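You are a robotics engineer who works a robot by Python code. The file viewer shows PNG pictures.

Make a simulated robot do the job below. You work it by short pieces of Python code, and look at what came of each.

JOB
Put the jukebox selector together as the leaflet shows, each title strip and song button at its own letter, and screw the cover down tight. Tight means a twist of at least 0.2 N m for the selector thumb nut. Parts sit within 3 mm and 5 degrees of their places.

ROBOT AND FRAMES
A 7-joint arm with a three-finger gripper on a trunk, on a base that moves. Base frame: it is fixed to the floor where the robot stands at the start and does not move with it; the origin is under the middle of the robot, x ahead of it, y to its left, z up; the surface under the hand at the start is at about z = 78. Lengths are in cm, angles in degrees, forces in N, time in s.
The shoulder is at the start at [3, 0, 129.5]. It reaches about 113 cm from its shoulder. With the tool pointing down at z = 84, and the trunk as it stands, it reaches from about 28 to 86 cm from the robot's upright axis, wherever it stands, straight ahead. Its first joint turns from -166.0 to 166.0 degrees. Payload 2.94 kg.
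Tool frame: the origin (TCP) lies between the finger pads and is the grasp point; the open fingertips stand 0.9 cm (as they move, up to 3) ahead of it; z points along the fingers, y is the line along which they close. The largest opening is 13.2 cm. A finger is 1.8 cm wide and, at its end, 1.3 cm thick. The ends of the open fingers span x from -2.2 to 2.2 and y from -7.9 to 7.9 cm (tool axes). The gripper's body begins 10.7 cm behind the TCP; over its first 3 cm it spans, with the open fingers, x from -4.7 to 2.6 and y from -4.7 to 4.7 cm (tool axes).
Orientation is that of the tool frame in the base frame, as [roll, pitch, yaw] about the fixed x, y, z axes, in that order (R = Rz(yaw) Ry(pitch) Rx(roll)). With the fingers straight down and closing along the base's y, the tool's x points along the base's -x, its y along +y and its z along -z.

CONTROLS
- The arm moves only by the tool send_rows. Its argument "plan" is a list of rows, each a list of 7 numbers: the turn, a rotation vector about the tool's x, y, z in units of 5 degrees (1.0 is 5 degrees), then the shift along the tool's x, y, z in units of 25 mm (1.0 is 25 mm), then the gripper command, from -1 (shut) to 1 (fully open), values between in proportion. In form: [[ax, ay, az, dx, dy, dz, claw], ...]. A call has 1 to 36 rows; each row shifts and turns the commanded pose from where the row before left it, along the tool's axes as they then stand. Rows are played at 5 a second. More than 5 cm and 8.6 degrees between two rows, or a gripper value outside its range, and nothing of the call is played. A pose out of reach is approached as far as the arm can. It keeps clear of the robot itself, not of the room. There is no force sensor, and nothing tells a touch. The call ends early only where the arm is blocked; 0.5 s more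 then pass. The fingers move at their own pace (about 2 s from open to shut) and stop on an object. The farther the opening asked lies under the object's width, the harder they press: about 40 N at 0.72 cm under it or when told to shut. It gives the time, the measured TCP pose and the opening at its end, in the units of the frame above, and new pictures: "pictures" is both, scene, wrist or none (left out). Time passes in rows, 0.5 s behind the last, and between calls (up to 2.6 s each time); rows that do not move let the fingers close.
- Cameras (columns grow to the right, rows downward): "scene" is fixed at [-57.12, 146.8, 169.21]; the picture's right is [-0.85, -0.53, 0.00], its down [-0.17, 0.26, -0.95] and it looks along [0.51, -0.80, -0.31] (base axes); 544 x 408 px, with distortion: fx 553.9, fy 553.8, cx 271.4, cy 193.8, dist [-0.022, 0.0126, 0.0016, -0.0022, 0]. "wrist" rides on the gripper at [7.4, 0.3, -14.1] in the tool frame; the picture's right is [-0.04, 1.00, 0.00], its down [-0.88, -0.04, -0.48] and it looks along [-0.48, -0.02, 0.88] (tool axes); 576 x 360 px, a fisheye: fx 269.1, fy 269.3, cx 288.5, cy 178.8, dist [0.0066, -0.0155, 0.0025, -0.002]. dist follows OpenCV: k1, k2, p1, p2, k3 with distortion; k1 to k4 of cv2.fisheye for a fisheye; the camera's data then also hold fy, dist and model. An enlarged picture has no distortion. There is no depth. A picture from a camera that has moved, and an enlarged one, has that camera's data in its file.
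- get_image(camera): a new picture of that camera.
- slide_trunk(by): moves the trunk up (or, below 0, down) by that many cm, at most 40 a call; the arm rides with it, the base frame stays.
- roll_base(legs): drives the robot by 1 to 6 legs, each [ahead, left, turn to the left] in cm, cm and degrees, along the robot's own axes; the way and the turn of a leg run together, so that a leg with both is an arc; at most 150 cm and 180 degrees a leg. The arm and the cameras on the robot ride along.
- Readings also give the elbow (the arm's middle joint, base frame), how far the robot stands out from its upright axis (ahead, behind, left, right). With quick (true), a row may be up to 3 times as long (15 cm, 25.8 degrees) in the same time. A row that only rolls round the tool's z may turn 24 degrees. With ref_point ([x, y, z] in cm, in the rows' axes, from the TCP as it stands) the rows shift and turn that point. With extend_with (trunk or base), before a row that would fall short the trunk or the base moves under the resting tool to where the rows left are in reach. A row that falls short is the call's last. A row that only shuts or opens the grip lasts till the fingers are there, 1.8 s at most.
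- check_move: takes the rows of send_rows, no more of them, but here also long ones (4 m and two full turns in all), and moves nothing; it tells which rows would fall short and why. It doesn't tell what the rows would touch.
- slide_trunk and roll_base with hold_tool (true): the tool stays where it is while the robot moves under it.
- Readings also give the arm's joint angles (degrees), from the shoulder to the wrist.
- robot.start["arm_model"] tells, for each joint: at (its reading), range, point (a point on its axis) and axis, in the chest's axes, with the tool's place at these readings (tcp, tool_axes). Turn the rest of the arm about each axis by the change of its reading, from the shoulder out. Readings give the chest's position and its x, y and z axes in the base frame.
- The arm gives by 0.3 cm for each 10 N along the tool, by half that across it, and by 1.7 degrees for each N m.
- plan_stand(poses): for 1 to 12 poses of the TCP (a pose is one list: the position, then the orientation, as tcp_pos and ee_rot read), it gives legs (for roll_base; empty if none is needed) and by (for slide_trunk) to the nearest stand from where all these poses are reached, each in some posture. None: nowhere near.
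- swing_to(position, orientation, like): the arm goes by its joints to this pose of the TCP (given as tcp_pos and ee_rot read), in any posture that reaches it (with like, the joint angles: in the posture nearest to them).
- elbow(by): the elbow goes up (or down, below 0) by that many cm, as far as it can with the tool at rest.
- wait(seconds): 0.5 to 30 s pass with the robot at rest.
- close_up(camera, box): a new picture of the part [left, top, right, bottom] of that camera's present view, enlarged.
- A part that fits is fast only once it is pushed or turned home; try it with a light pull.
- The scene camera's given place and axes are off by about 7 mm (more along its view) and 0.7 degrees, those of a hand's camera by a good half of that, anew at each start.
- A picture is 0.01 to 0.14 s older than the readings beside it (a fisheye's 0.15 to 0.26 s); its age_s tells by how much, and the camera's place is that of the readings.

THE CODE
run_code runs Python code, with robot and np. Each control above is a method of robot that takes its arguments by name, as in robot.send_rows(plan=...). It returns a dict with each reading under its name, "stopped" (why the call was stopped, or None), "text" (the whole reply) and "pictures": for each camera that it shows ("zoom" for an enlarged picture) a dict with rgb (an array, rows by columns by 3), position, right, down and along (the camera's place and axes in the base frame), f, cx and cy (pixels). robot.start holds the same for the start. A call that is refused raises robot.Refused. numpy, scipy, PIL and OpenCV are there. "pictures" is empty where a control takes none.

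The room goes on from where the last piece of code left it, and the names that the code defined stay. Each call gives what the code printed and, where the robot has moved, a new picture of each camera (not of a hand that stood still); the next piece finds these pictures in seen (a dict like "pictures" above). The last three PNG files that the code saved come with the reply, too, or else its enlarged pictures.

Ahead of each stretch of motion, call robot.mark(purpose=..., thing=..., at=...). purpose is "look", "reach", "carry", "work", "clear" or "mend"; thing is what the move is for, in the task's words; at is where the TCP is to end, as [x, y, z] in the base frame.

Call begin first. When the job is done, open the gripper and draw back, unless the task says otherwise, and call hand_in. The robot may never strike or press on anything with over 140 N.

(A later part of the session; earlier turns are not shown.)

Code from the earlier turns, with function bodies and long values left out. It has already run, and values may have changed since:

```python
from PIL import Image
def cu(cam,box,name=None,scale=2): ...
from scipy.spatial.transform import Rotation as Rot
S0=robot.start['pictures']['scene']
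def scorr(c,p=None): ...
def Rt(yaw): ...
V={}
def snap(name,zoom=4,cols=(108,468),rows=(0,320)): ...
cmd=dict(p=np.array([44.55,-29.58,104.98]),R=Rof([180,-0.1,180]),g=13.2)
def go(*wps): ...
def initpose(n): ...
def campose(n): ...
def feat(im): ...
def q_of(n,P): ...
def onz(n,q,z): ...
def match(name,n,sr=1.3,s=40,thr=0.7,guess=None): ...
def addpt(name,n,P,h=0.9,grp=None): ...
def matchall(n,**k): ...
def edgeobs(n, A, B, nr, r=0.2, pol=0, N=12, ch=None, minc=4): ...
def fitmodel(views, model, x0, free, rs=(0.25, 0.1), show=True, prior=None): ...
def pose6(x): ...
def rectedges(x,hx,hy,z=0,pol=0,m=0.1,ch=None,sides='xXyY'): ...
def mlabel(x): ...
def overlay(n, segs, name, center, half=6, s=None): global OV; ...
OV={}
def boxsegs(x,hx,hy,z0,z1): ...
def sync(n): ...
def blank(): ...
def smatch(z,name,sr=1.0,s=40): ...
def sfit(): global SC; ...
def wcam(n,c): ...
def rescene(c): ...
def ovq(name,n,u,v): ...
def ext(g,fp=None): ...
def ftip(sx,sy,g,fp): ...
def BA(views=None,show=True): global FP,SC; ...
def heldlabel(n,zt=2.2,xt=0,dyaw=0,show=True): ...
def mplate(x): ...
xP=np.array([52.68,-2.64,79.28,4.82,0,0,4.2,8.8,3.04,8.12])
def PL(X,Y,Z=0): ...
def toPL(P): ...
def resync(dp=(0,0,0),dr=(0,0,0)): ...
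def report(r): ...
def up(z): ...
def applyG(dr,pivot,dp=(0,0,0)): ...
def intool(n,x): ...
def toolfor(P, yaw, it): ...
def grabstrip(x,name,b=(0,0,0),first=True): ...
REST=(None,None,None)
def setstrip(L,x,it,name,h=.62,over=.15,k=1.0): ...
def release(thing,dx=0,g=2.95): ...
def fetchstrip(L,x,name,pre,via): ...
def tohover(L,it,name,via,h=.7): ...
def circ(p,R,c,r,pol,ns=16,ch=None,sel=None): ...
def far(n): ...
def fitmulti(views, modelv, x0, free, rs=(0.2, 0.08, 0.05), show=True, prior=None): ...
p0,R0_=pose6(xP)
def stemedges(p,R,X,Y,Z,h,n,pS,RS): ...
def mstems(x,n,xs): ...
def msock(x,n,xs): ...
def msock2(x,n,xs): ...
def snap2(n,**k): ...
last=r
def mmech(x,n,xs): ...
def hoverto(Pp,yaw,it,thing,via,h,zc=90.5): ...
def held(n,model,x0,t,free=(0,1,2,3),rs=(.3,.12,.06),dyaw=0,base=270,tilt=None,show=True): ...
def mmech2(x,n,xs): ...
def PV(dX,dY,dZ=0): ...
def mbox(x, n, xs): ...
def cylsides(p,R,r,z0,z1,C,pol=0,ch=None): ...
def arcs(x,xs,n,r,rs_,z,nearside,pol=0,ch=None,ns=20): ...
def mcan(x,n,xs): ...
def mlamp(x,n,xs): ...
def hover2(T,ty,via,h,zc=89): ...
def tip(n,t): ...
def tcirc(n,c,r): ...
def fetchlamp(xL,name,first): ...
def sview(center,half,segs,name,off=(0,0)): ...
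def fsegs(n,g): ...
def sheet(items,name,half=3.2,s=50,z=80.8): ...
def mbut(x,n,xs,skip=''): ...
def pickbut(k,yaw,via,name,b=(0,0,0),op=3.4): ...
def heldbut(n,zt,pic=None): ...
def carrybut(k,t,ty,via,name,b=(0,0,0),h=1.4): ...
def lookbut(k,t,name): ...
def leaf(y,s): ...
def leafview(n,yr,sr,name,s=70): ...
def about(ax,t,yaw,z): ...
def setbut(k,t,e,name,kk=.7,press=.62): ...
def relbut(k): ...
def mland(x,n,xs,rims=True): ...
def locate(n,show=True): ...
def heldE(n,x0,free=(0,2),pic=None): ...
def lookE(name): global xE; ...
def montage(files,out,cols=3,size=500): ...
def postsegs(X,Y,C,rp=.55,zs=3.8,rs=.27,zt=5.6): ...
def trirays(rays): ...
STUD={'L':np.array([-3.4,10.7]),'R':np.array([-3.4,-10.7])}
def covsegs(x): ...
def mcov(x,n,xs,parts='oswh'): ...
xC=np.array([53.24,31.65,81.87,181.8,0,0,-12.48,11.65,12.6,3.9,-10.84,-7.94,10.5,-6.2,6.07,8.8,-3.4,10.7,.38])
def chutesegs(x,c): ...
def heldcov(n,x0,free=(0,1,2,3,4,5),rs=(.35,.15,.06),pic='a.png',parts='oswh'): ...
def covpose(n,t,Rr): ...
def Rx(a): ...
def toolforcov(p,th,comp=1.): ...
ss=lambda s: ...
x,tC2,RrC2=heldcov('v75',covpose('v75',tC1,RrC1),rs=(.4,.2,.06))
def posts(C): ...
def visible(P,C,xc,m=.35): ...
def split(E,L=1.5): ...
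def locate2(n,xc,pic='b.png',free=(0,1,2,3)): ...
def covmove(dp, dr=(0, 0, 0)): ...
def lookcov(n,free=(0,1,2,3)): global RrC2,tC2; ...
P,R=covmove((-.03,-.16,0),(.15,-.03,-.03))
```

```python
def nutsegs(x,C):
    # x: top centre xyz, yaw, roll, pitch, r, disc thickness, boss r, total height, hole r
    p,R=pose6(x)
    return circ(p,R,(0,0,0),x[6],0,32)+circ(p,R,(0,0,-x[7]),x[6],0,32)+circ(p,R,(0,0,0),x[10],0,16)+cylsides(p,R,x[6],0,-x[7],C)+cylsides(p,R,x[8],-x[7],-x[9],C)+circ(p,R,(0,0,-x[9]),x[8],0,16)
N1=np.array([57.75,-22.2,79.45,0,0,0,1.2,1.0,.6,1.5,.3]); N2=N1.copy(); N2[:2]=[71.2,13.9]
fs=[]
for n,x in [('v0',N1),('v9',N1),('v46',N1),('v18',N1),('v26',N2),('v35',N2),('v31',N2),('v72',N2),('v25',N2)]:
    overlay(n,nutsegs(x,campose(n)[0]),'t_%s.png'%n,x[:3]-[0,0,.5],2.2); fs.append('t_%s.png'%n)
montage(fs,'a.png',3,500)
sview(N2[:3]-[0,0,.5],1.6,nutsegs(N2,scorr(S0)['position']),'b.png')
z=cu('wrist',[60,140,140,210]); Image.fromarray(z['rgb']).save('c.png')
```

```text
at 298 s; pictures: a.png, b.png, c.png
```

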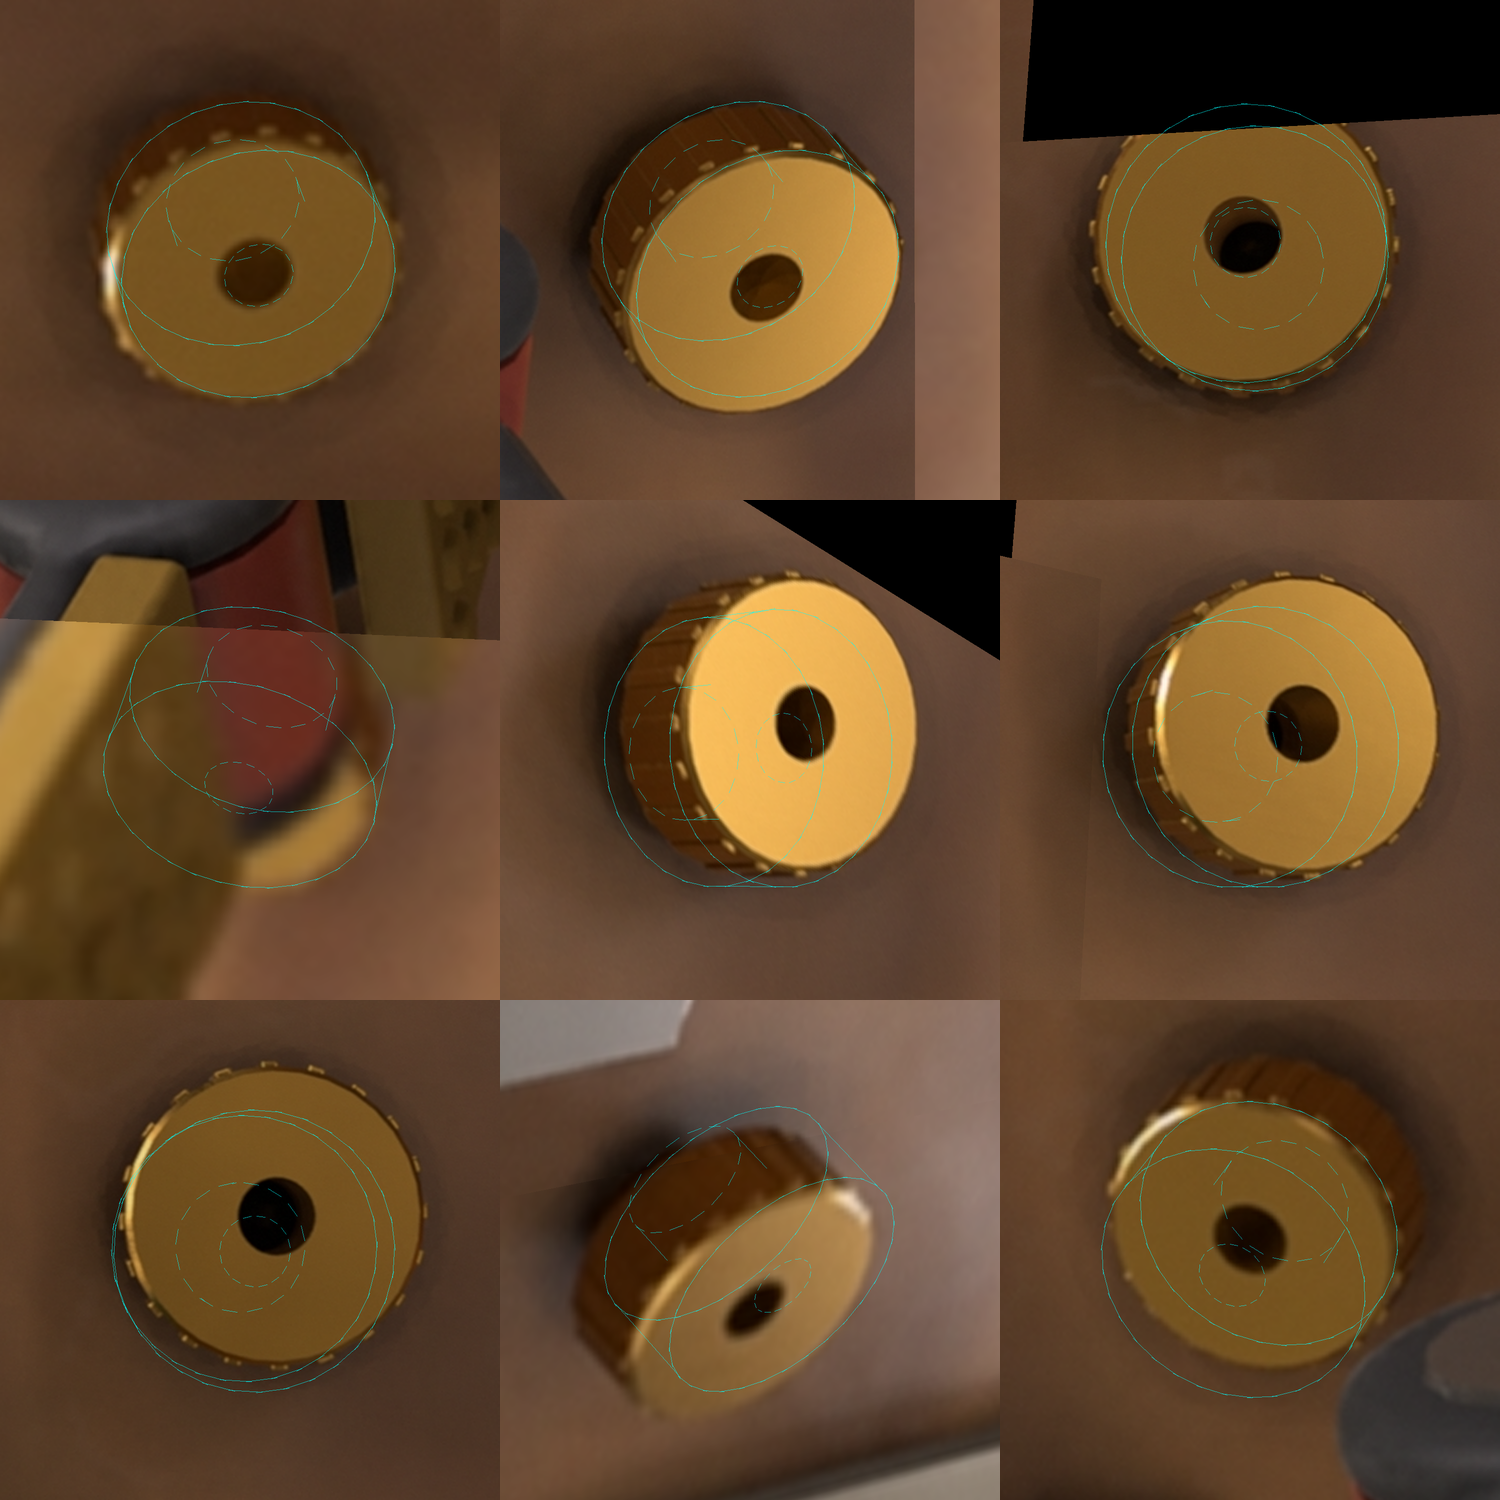

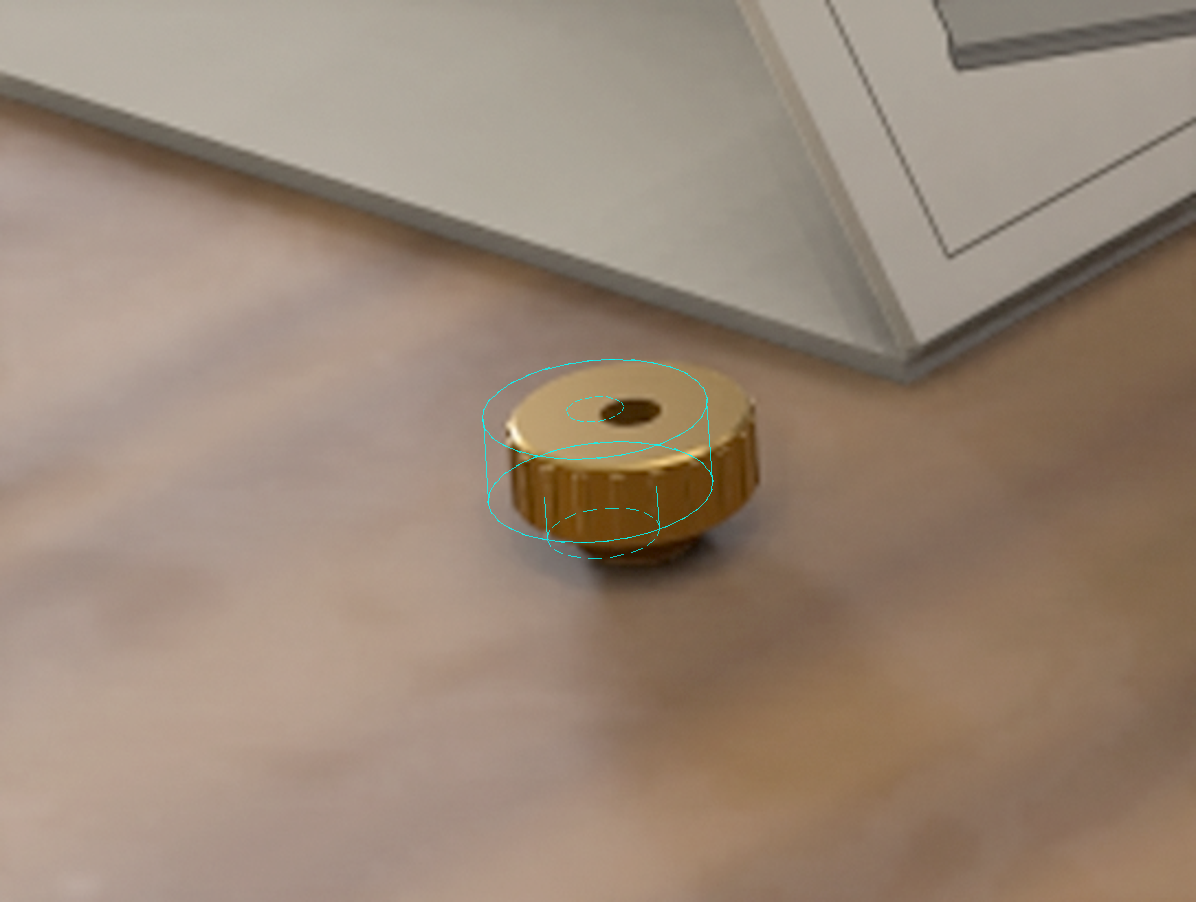

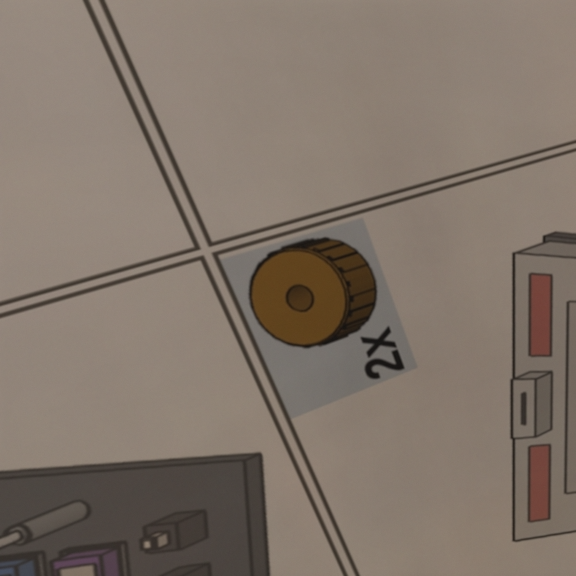

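```python
obs={'v0':(255,272),'v9':(267,287),'v46':(243,235)}
P1,res=trirays([OV['t_%s.png'%n](2*u,2*v) for n,(u,v) in obs.items()]); print(P1,res)
obs={'v26':(305,223),'v35':(303,223),'v31':(277,216),'v72':(254,307),'v25':(250,239)}
P2,res=trirays([OV['t_%s.png'%n](2*u,2*v) for n,(u,v) in obs.items()]); print(P2,res)
def mnut(x,n,xs):
    p,R=pose6(x); pS,RS=pose6(xs)
    return circ(p,R,(0,0,0),x[10],0,20)+arcs(x,xs,n,x[6],xs[6],-.05,False,ns=32)
N1[:3]=P1; N2[:3]=P2
for x in (N1,N2): x[6]=1.28; x[10]=.32
for n,x in [('v9',N1),('v46',N1),('v26',N2),('v35',N2),('v31',N2),('v25',N2)]:
    fitmulti([n],mnut,x,[0,1,6,10],rs=(.15,.06))
sview(N2[:3]-[0,0,.5],1.6,nutsegs(N2,scorr(S0)['position']),'b.png')
```

```text
[ 57.76 -22.22  79.5 ] [0.066, 0.081, 0.039]
[70.98 13.63 79.41] [0.045, 0.149, 0.038, 0.037, 0.071]
fit [57.809, -22.133, 79.498, 0.0, 0.0, 0.0, 1.264, 1.0, 0.6, 1.5, 0.331] n 34 inl 34 med 0.002
fit [57.772, -22.261, 79.498, 0.0, 0.0, 0.0, 1.249, 1.0, 0.6, 1.5, 0.332] n 27 inl 27 med 0.001
fit [71.009, 13.608, 79.405, 0.0, 0.0, 0.0, 1.271, 1.0, 0.6, 1.5, 0.326] n 34 inl 34 med 0.002
fit [70.85, 13.725, 79.405, 0.0, 0.0, 0.0, 1.266, 1.0, 0.6, 1.5, 0.332] n 33 inl 33 med 0.001
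fit [71.003, 13.604, 79.405, 0.0, 0.0, 0.0, 1.243, 1.0, 0.6, 1.5, 0.331] n 33 inl 33 med 0.0
fit [71.007, 13.566, 79.405, 0.0, 0.0, 0.0, 1.268, 1.0, 0.6, 1.5, 0.327] n 32 inl 32 med 0.002
at 298 s; pictures: b.png
```

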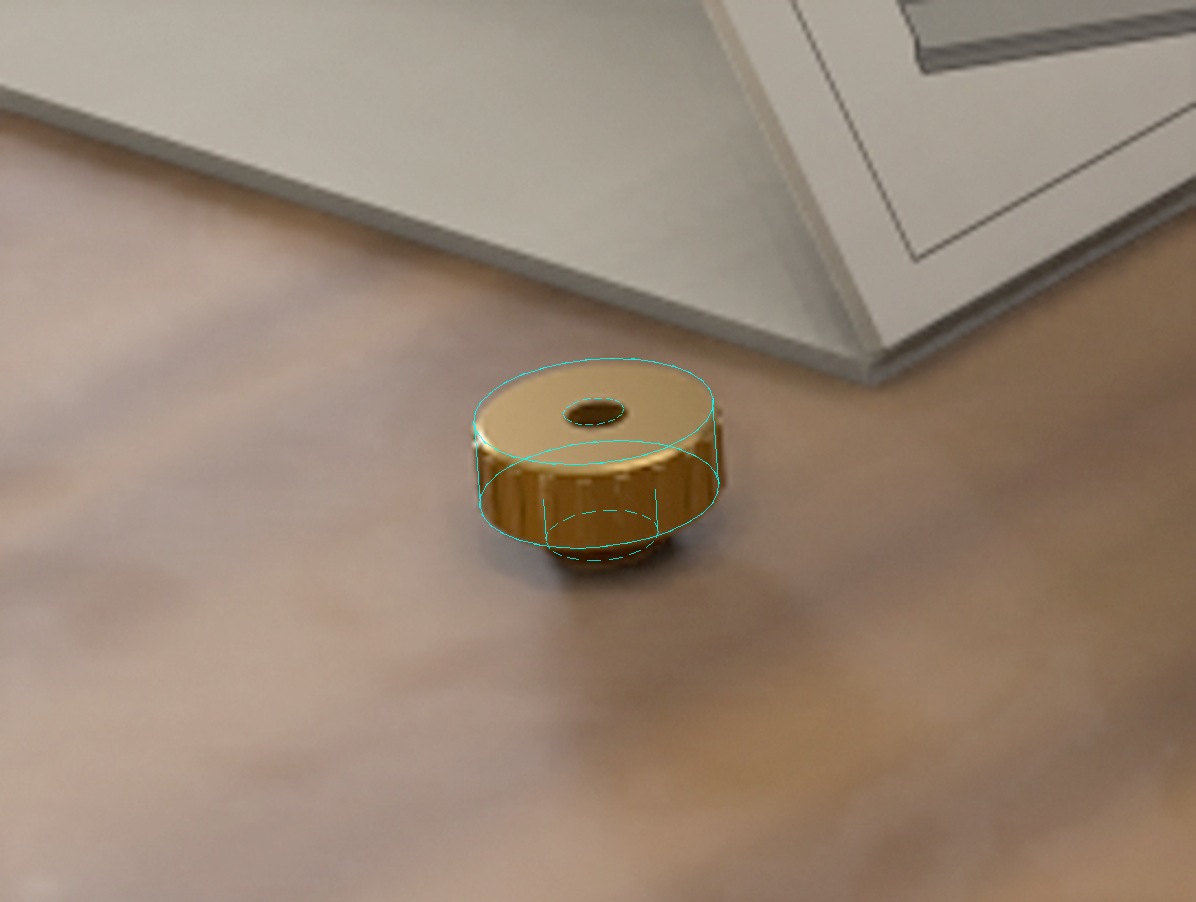

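```python
N1[:3]=[57.78,-22.22,79.45]; N2[:3]=[70.98,13.62,79.45]
for x in (N1,N2): x[6]=1.26; x[8]=.7; x[10]=.33
robot.mark(purpose='clear',thing='cover',at=up(89.5))
go((cmd['p']+[0,0,.1],None,3.5),REST,(up(89.3),None,None,1.5))
G=np.array([*N1[:2],81.27])-Rt(310)@[.03,.06,0]+[0.03,-.12,0]
robot.mark(purpose='reach',thing='selector thumb nut',at=list(G))
go(((61.2,-5,89.8),281,3.9),((58.6,-19,88.6),305,None),(G+[0,.3,4.6],310,None,3),(G+[0,0,1.8],None,None,1.5),(G+[0,0,.6],None,None,.7),(G,None,None,.6),REST,(None,None,1.75))
print(last['finger_gap'])
snap2('v79')
def heldnut(n,t0,free=(0,1,2),pic='a.png'):
    v=V[n]
    def X(t):
        x=N1.copy(); e=Rot.from_matrix(v['R']@Rot.from_euler('xy',t[3:5],degrees=True).as_matrix()@Rt(0).T).as_euler('xyz',degrees=True)
        x[:6]=[*(v['p']+v['R']@np.array(t[:3])),e[2],e[0],e[1]]; return x
    def m(t,n,ts):
        x=X(t); xs=X(ts); p,R=pose6(x)
        E=circ(p,R,(0,0,0),x[10],0,20)
        A=circ(p,R,(0,0,-.05),1.26,0,36); u=v['R'][:,0]
        B=circ(p,R,(0,0,-1.0),1.31,0,36); As=circ(*pose6(xs),(0,0,-.05),1.26,0,36)
        E+=[e for e,f in zip(A,As) if f[2]@u<-.55]
        return E
    t=fitmulti([n],m,list(t0)+[0]*(5-len(t0)),list(free),rs=(.2,.1,.05))
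    if pic: overlay(n,nutsegs(X(t),campose(n)[0]),pic,X(t)[:3]-[0,0,.5],3)
    return t,X(t)
zt=V['v79']['p'][2]*.5+cmd['p'][2]*.5-79.45
tN,xN=heldnut('v79',[0.03,0.06,zt],[0,1])
```

```text
t 299.2 tcp [61.83, -1.65, 89.38] [178.4, 0.0, -84.9] gap 3.43 err [0.12 0.23 0.08] [-0.1   0.09  0.08] stop None J [15.4, 18.5, 33.9, 85.9, -0.7, 43.0, -109.8]
t 303.1 tcp [57.78, -21.99, 81.39] [180.0, 0.2, -50.2] gap 2.44 err [-0.06  0.29  0.12] [ 0.15  0.13 -0.2 ] stop None J [34.9, 30.5, 34.1, 76.7, 0.1, 38.6, -164.8]
2.44
v79 cam in tool [  7.51   0.31 -14.09] [[-0.0422, 0.9991, -0.0004], [-0.8793, -0.0373, -0.4748], [-0.4744, -0.0197, 0.8801]] 9 7.0
fit [0.204, 0.07, 1.878, 0.0, 0.0] n 32 inl 32 med 0.003
at 303 s; pictures: scene, wrist, a.png
```

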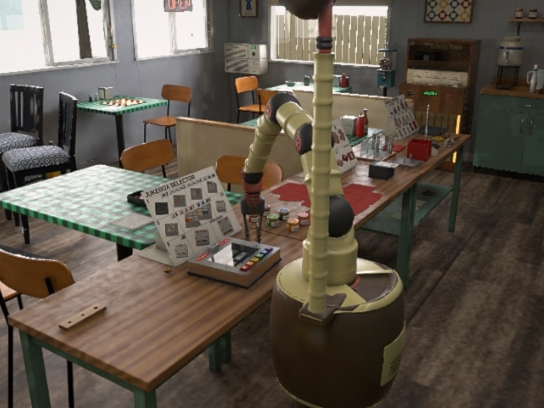

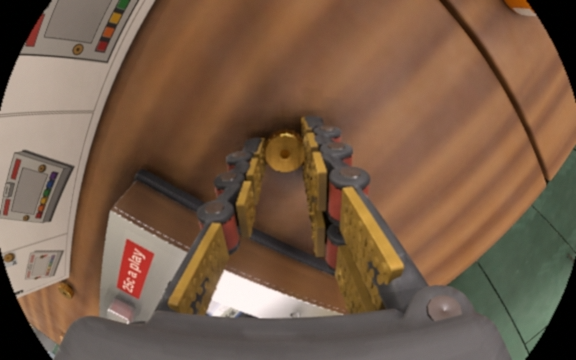

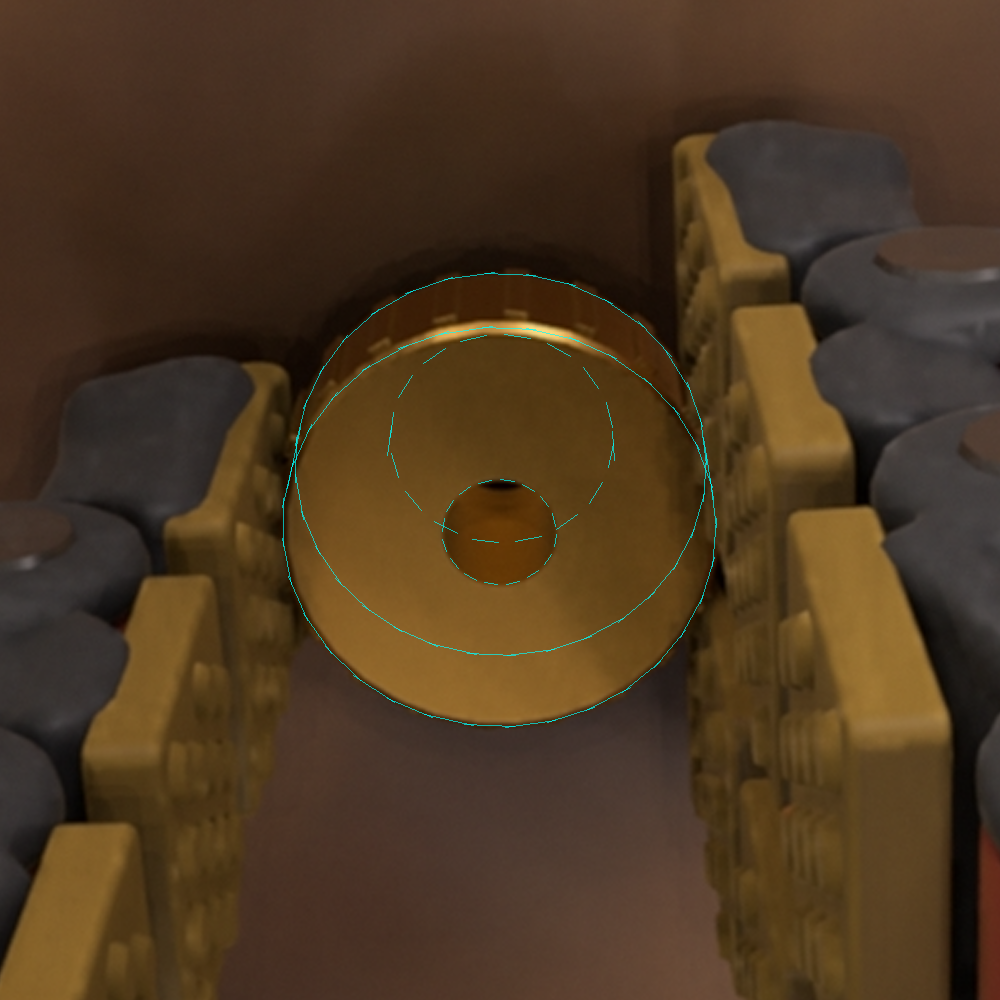

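```python
tn=np.array([.15,.07,1.9]); YS=316
H=PL(*STUD['R'],5.4+.55)-Rt(YS)@(tn+[0,0,1.5])+[0.03,-.12,0]
robot.mark(purpose='carry',thing='selector thumb nut',at=list(H-[0,0,1.2]))
go((cmd['p']+[0,0,1.5],None,None,1.5),((56.8,-21,88.2),312,None,3),(H+[1.3,-1.5,1.6],YS,None,3.5),(H+[0,0,.7],None,None),(H,None,None,.4),REST,REST)
xCP=xC.copy(); xCP[:6]=[*PL(0,0.0,4.0),xP[3],0,0]
def mtop(x,n,xs,studs='LR'):
    # landmarks once the cover is on; x = plate pose
    p,R=pose6(x); xc=xC.copy(); xc[:6]=[*(p+R@COVOFF),*x[3:6]]
    return mcov(xc,n,xc,'osw')
COVOFF=np.array([0,0.03,4.0])
snap2('v80')
x=fitmulti(['v80'],lambda x,n,xs:mcov(x,n,xs,'osw'),xCP,[0,1,2,3],rs=(.3,.15,.06))
print(toPL(x[:3]))
tN,xN=heldnut('v80',[.15,.07,1.9],[0,1],None)
C=campose('v80')[0]
overlay('v80',covsegs(x)+nutsegs(xN,C)+posts(C),'a.png',xN[:3]-[0,0,1.5],9)
overlay('v80',covsegs(x)+nutsegs(xN,C)+posts(C),'c.png',xN[:3]-[0,0,1.5],2.6)
Cs=scorr(S0)['position']
sview(PL(*STUD['R'],5.7),2,nutsegs(xN,Cs)+posts(Cs),'b.png')
```

```text
t 305.4 tcp [49.91, -13.27, 88.74] [179.8, 0.1, -44.1] gap 2.44 err [-0.25  0.28  0.11] [-0.07  0.21 -0.1 ] stop None J [31.8, 10.4, 37.9, 95.7, -0.1, 35.9, -167.4]
v80 cam in tool [  7.5    0.35 -14.1 ] [[-0.0453, 0.999, -0.0003], [-0.8785, -0.04, -0.4761], [-0.4756, -0.0213, 0.8794]] 9 6.4
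fit [52.686, -2.567, 83.263, 4.899, 0.0, 0.0, -12.48, 11.65, 12.6, 3.9, -10.84, -7.94, 10.5, -6.2, 6.07, 8.8, -3.4, 10.7, 0.38] n 376 inl 326 med 0.009
[0.01 0.07 3.98]
fit [0.187, 0.069, 1.9, 0.0, 0.0] n 32 inl 30 med 0.005
at 305 s; pictures: scene, wrist, a.png, c.png, b.png
```

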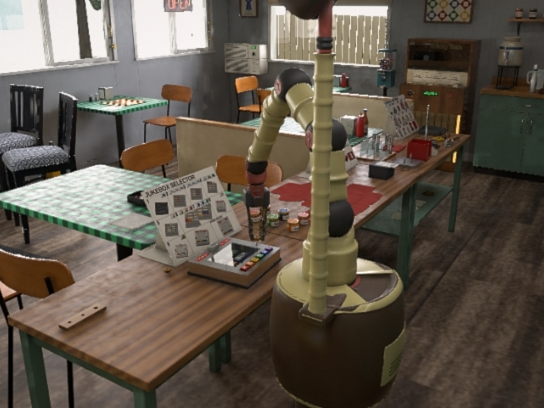

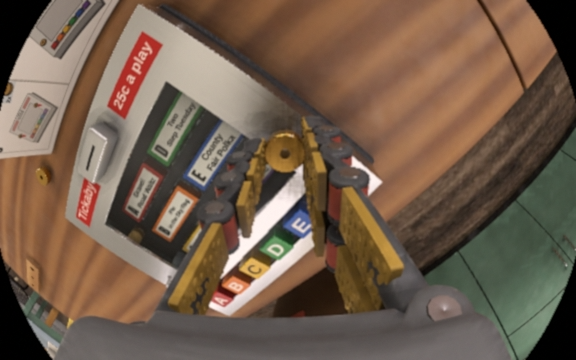

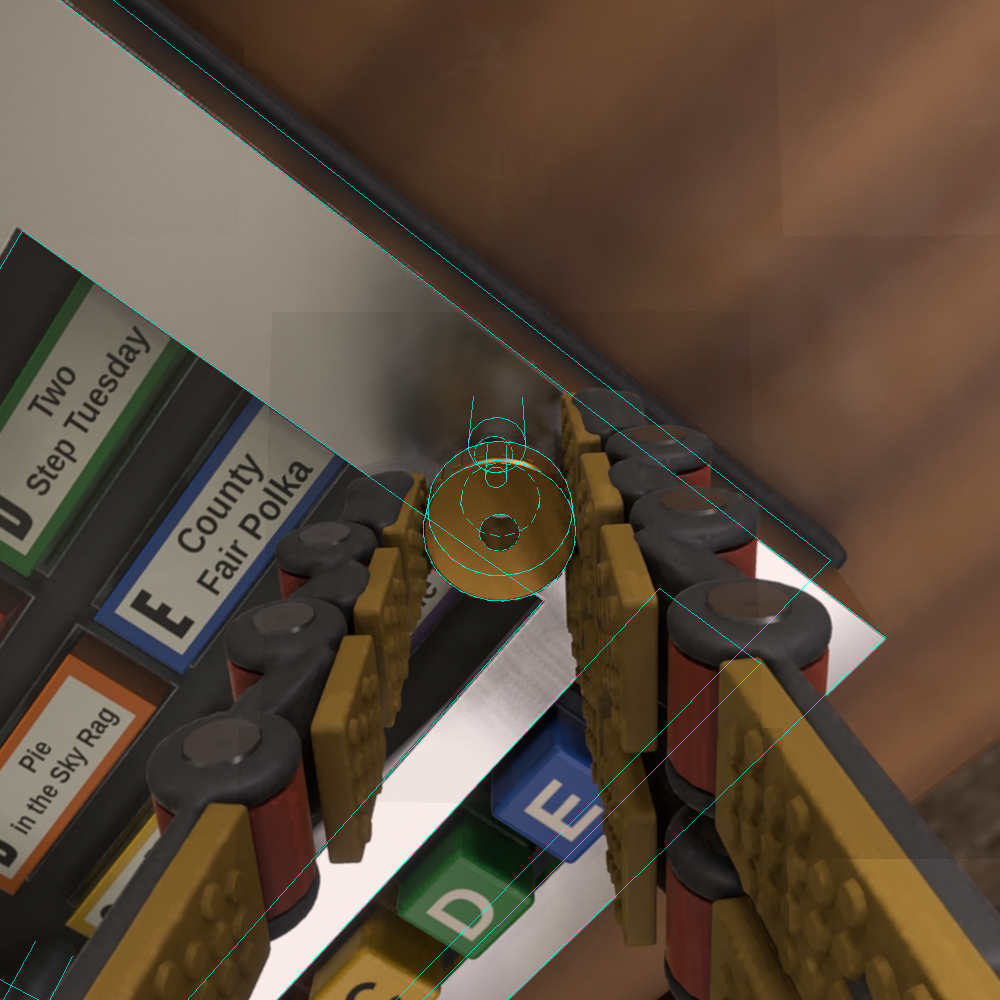

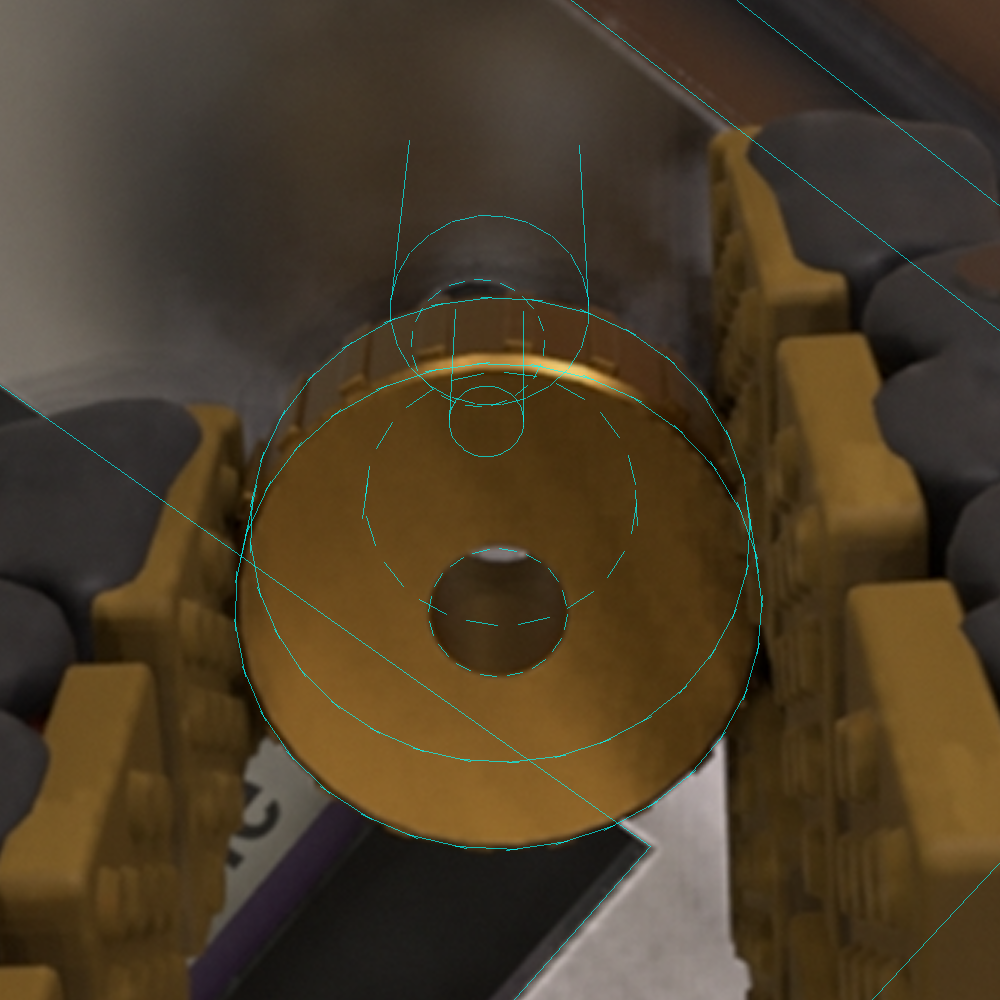

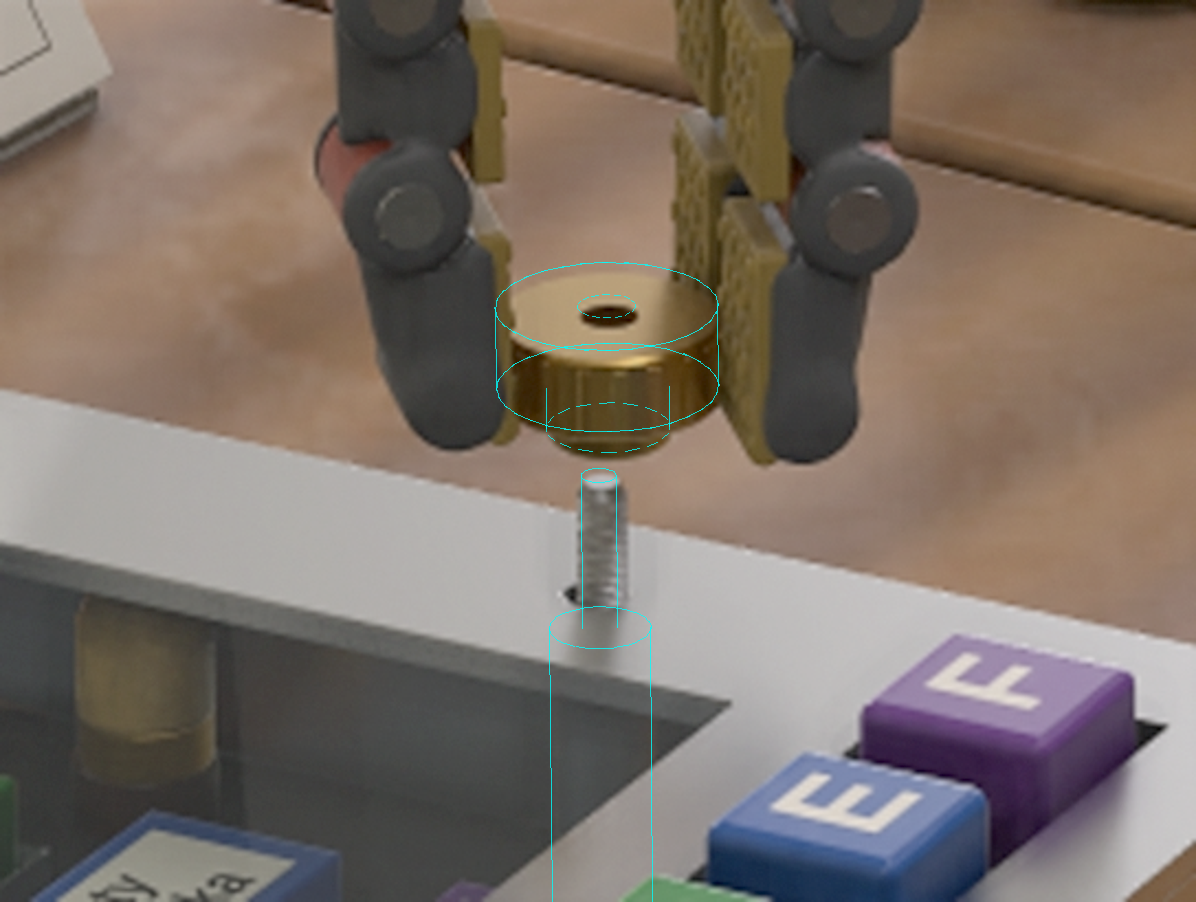

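```python
COVOFF=np.array([0,0.07,4.0]); xCP[:3]=PL(*COVOFF)
def locate3(n):
    x=fitmulti([n],lambda x,n,xs:mcov(x,n,xs,'osw'),xCP,[0,1,2,3],rs=(.35,.15,.06),show=False)
    p,R=pose6(x); p0,R0=pose6(xCP); G=R0@R.T; v=V[n]; print('cover seen',(x[:4]-xCP[:4]).round(2)); v['p']=p0+G@(v['p']-p); v['R']=G@v['R']
    print('tcp - cmd',v['p']-cmd['p'],Rot.from_matrix(v['R']@cmd['R'].T).as_rotvec(degrees=True))
locate3('v80')
tN,xN=heldnut('v80',[.15,.07,1.96],[0,1],None)
eN=tip('v80',tN[:3]+[0,0,1.5])-[*STUD['R'],5.4]; print(eN)
```

```text
cover seen [ 0.01  0.   -0.02  0.08]
tcp - cmd [-0.26  0.24  0.14] [-0.07  0.2  -0.23]
fit [0.159, 0.067, 1.96, 0.0, 0.0] n 32 inl 30 med 0.005
[-0.23  0.13  0.63]
at 305 s; pictures: none, as the robot has not moved
```

```python
def looknut(n,k,zt=None,free=(0,1)):
    global tN,xN
    snap2(n); locate3(n)
    t0=tN.copy(); 
    if zt is not None: t0[2]=zt
    tN,xN=heldnut(n,t0,free,None)
    e=tip(n,tN[:3]+[0,0,1.5])-[*STUD[k],5.4]; print('nut bottom - tip',e)
    C=campose(n)[0]; overlay(n,covsegs(xCP)+circ(*pose6(xN),(0,0,0),.33,0,16)+circ(PL(*STUD[k],5.4),R0_,(0,0,0),.2,0,16),'c.png',xN[:3]-[0,0,.8],2.6)
    sview(PL(*STUD[k],5.5),1.8,circ(*pose6(xN),(0,0,0),.33,0,16)+circ(*pose6(xN),(0,0,-1.5),.7,0,16)+circ(PL(*STUD[k],5.4),R0_,(0,0,0),.2,0,16),'b.png',off=(0,3))
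    return e
go((cmd['p']+PV(-.72*eN[0],-.72*eN[1],-.45),None,None,.25),REST,REST)
eN=looknut('v81','R')
```

```text
t 306.4 tcp [50.21, -13.46, 88.39] [179.8, 0.1, -44.1] gap 2.44 err [-0.12  0.17  0.21] [-0.07  0.21 -0.1 ] stop None J [31.8, 11.1, 38.0, 95.2, -0.1, 35.6, -167.4]
v81 cam in tool [  7.46   0.3  -13.94] [[-0.0453, 0.999, -0.0005], [-0.8786, -0.0401, -0.4758], [-0.4753, -0.0211, 0.8795]] 9 6.9
cover seen [ 0.15 -0.04  0.01  0.07]
tcp - cmd [-0.26  0.19  0.13] [-0.08  0.2  -0.22]
fit [0.157, 0.069, 1.96, 0.0, 0.0] n 32 inl 30 med 0.007
nut bottom - tip [-0.07 -0.01  0.17]
at 306 s; pictures: scene, wrist, c.png, b.png
```

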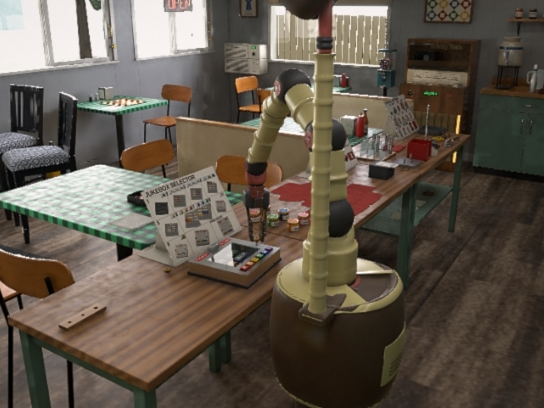

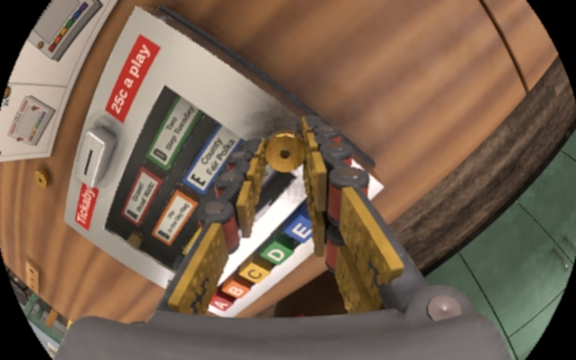

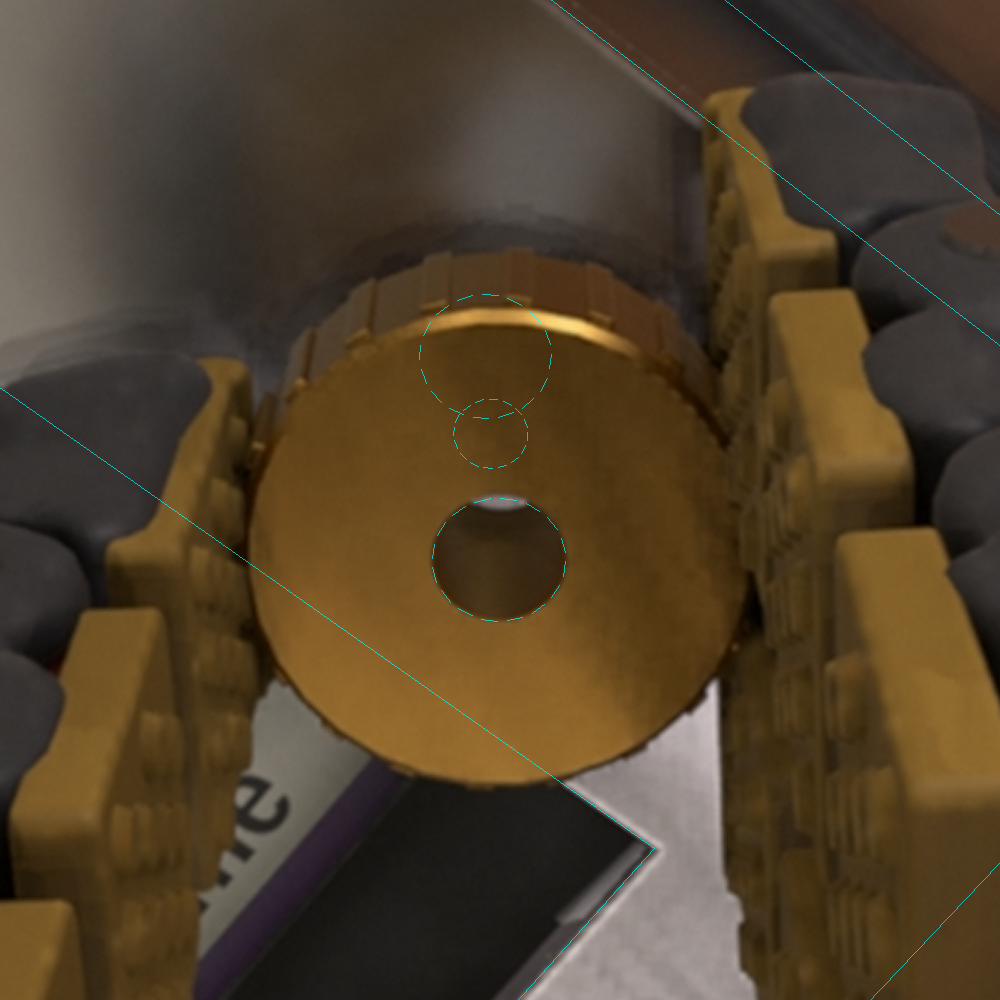

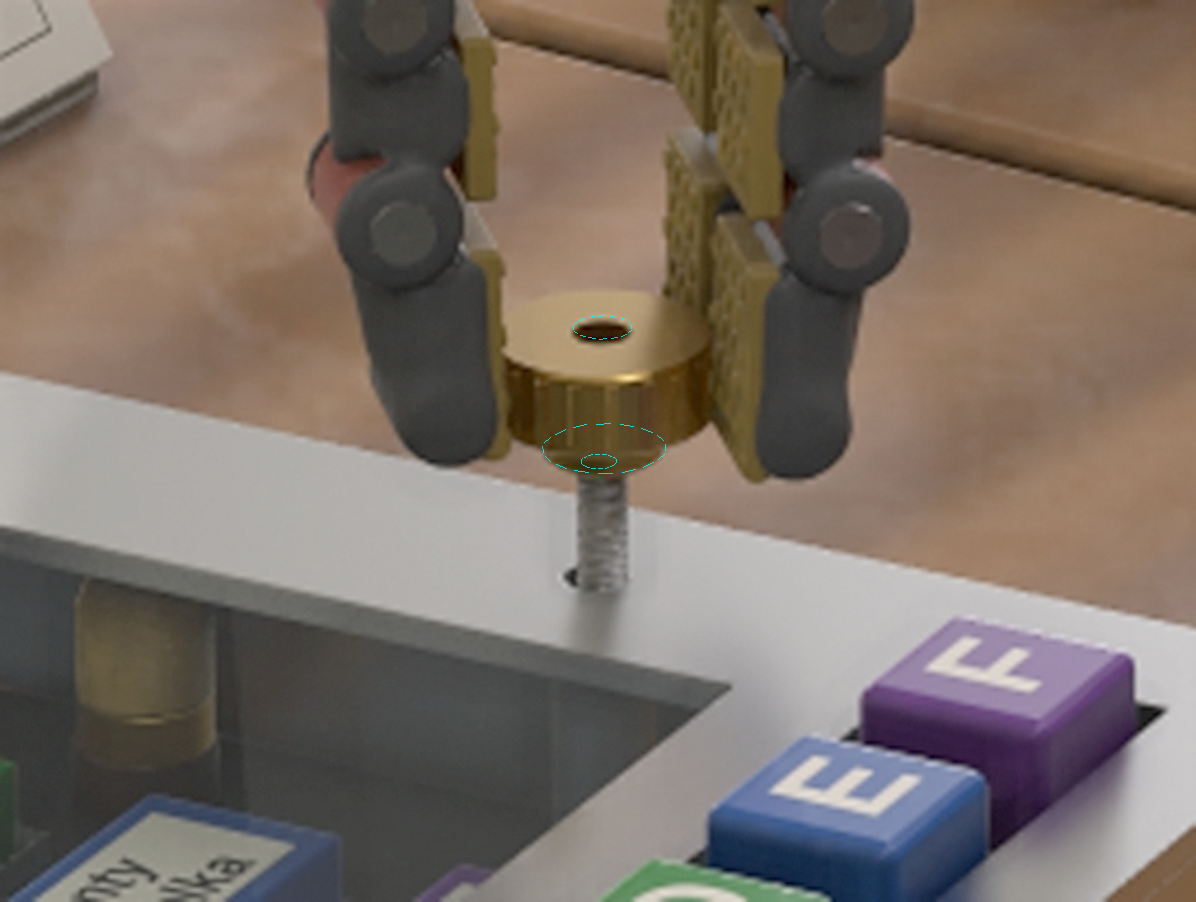

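```python
go((cmd['p']+PV(.04,0,-.8),None,None,.2),REST)
eN=looknut('v82','R')
```

```text
t 307.9 tcp [50.27, -13.46, 87.57] [180.0, 0.3, -44.3] gap 2.44 err [-0.1   0.17  0.19] [ 0.21  0.22 -0.3 ] stop None J [31.9, 11.9, 38.3, 94.9, 0.1, 35.1, -167.6]
v82 cam in tool [  7.43   0.3  -14.13] [[-0.0409, 0.9992, -0.0032], [-0.879, -0.0375, -0.4754], [-0.4751, -0.0167, 0.8798]] 9 6.8
cover seen [ 0.18 -0.04  0.   -0.01]
tcp - cmd [-0.29  0.17  0.21] [ 0.14  0.25 -0.21]
fit [0.148, 0.072, 1.96, 0.0, 0.0] n 32 inl 29 med 0.005
nut bottom - tip [-0.07 -0.01 -0.55]
at 308 s; pictures: scene, wrist, c.png, b.png
```

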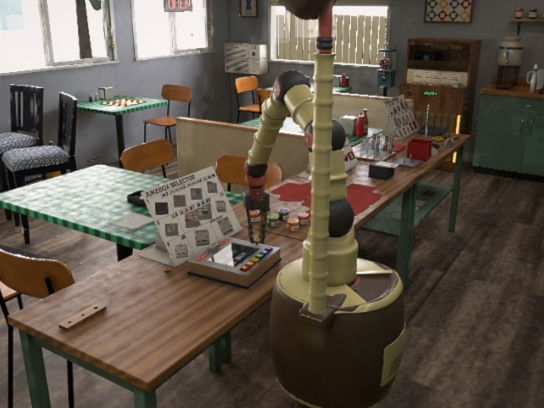

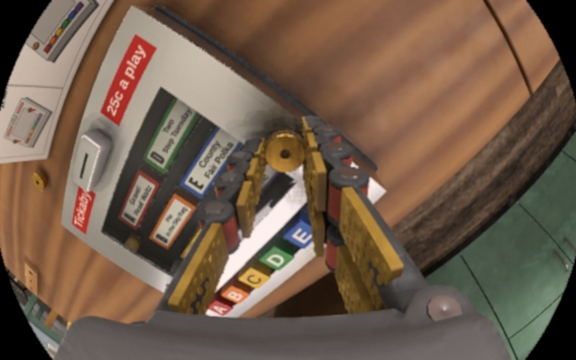

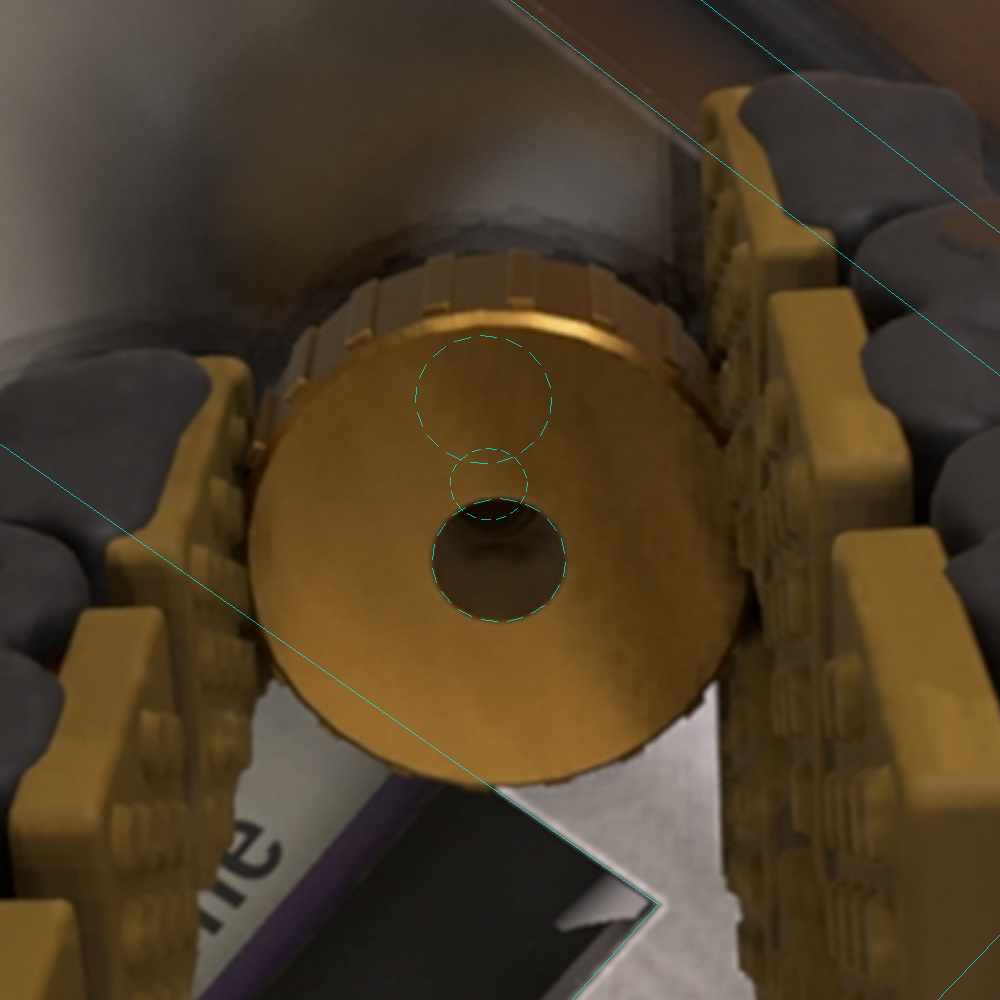

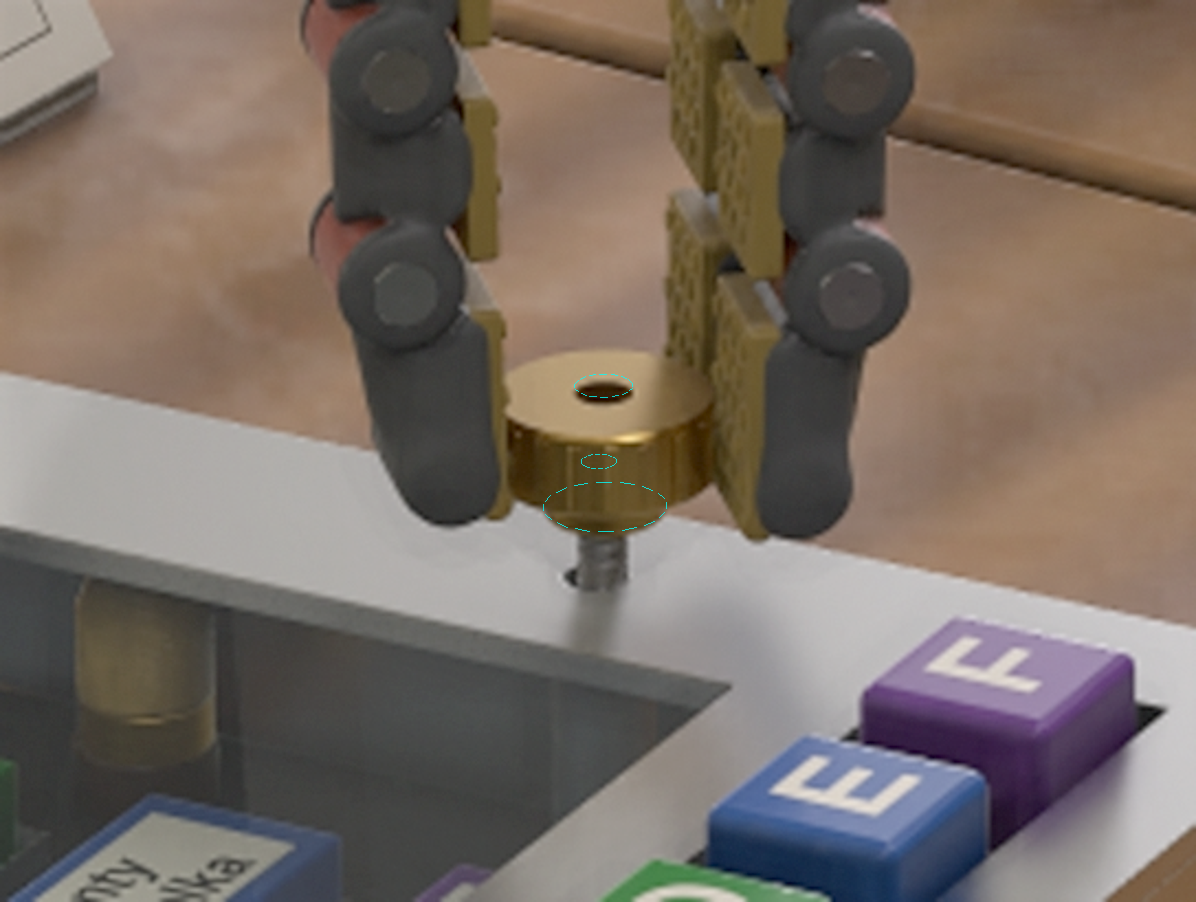

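```python
go((cmd['p']+PV(.02,0,-.7),None,None,.2),REST)
eN=looknut('v83','R')
```

```text
t 309.0 tcp [50.15, -13.36, 87.14] [179.9, 0.3, -44.3] gap 2.44 err [-0.24  0.27  0.46] [ 0.14  0.28 -0.3 ] stop None J [31.8, 12.4, 38.4, 94.6, 0.0, 34.8, -167.5]
v83 cam in tool [  7.53   0.36 -14.12] [[-0.0428, 0.9991, -0.0003], [-0.8791, -0.0377, -0.4751], [-0.4747, -0.0201, 0.8799]] 9 6.7
cover seen [ 0.11 -0.03  0.02 -0.1 ]
tcp - cmd [-0.31  0.21  0.46] [ 0.12  0.25 -0.17]
fit [0.12, 0.081, 1.96, 0.0, 0.0] n 32 inl 29 med 0.005
nut bottom - tip [-0.09  0.05 -1.  ]
at 309 s; pictures: scene, wrist, c.png, b.png
```

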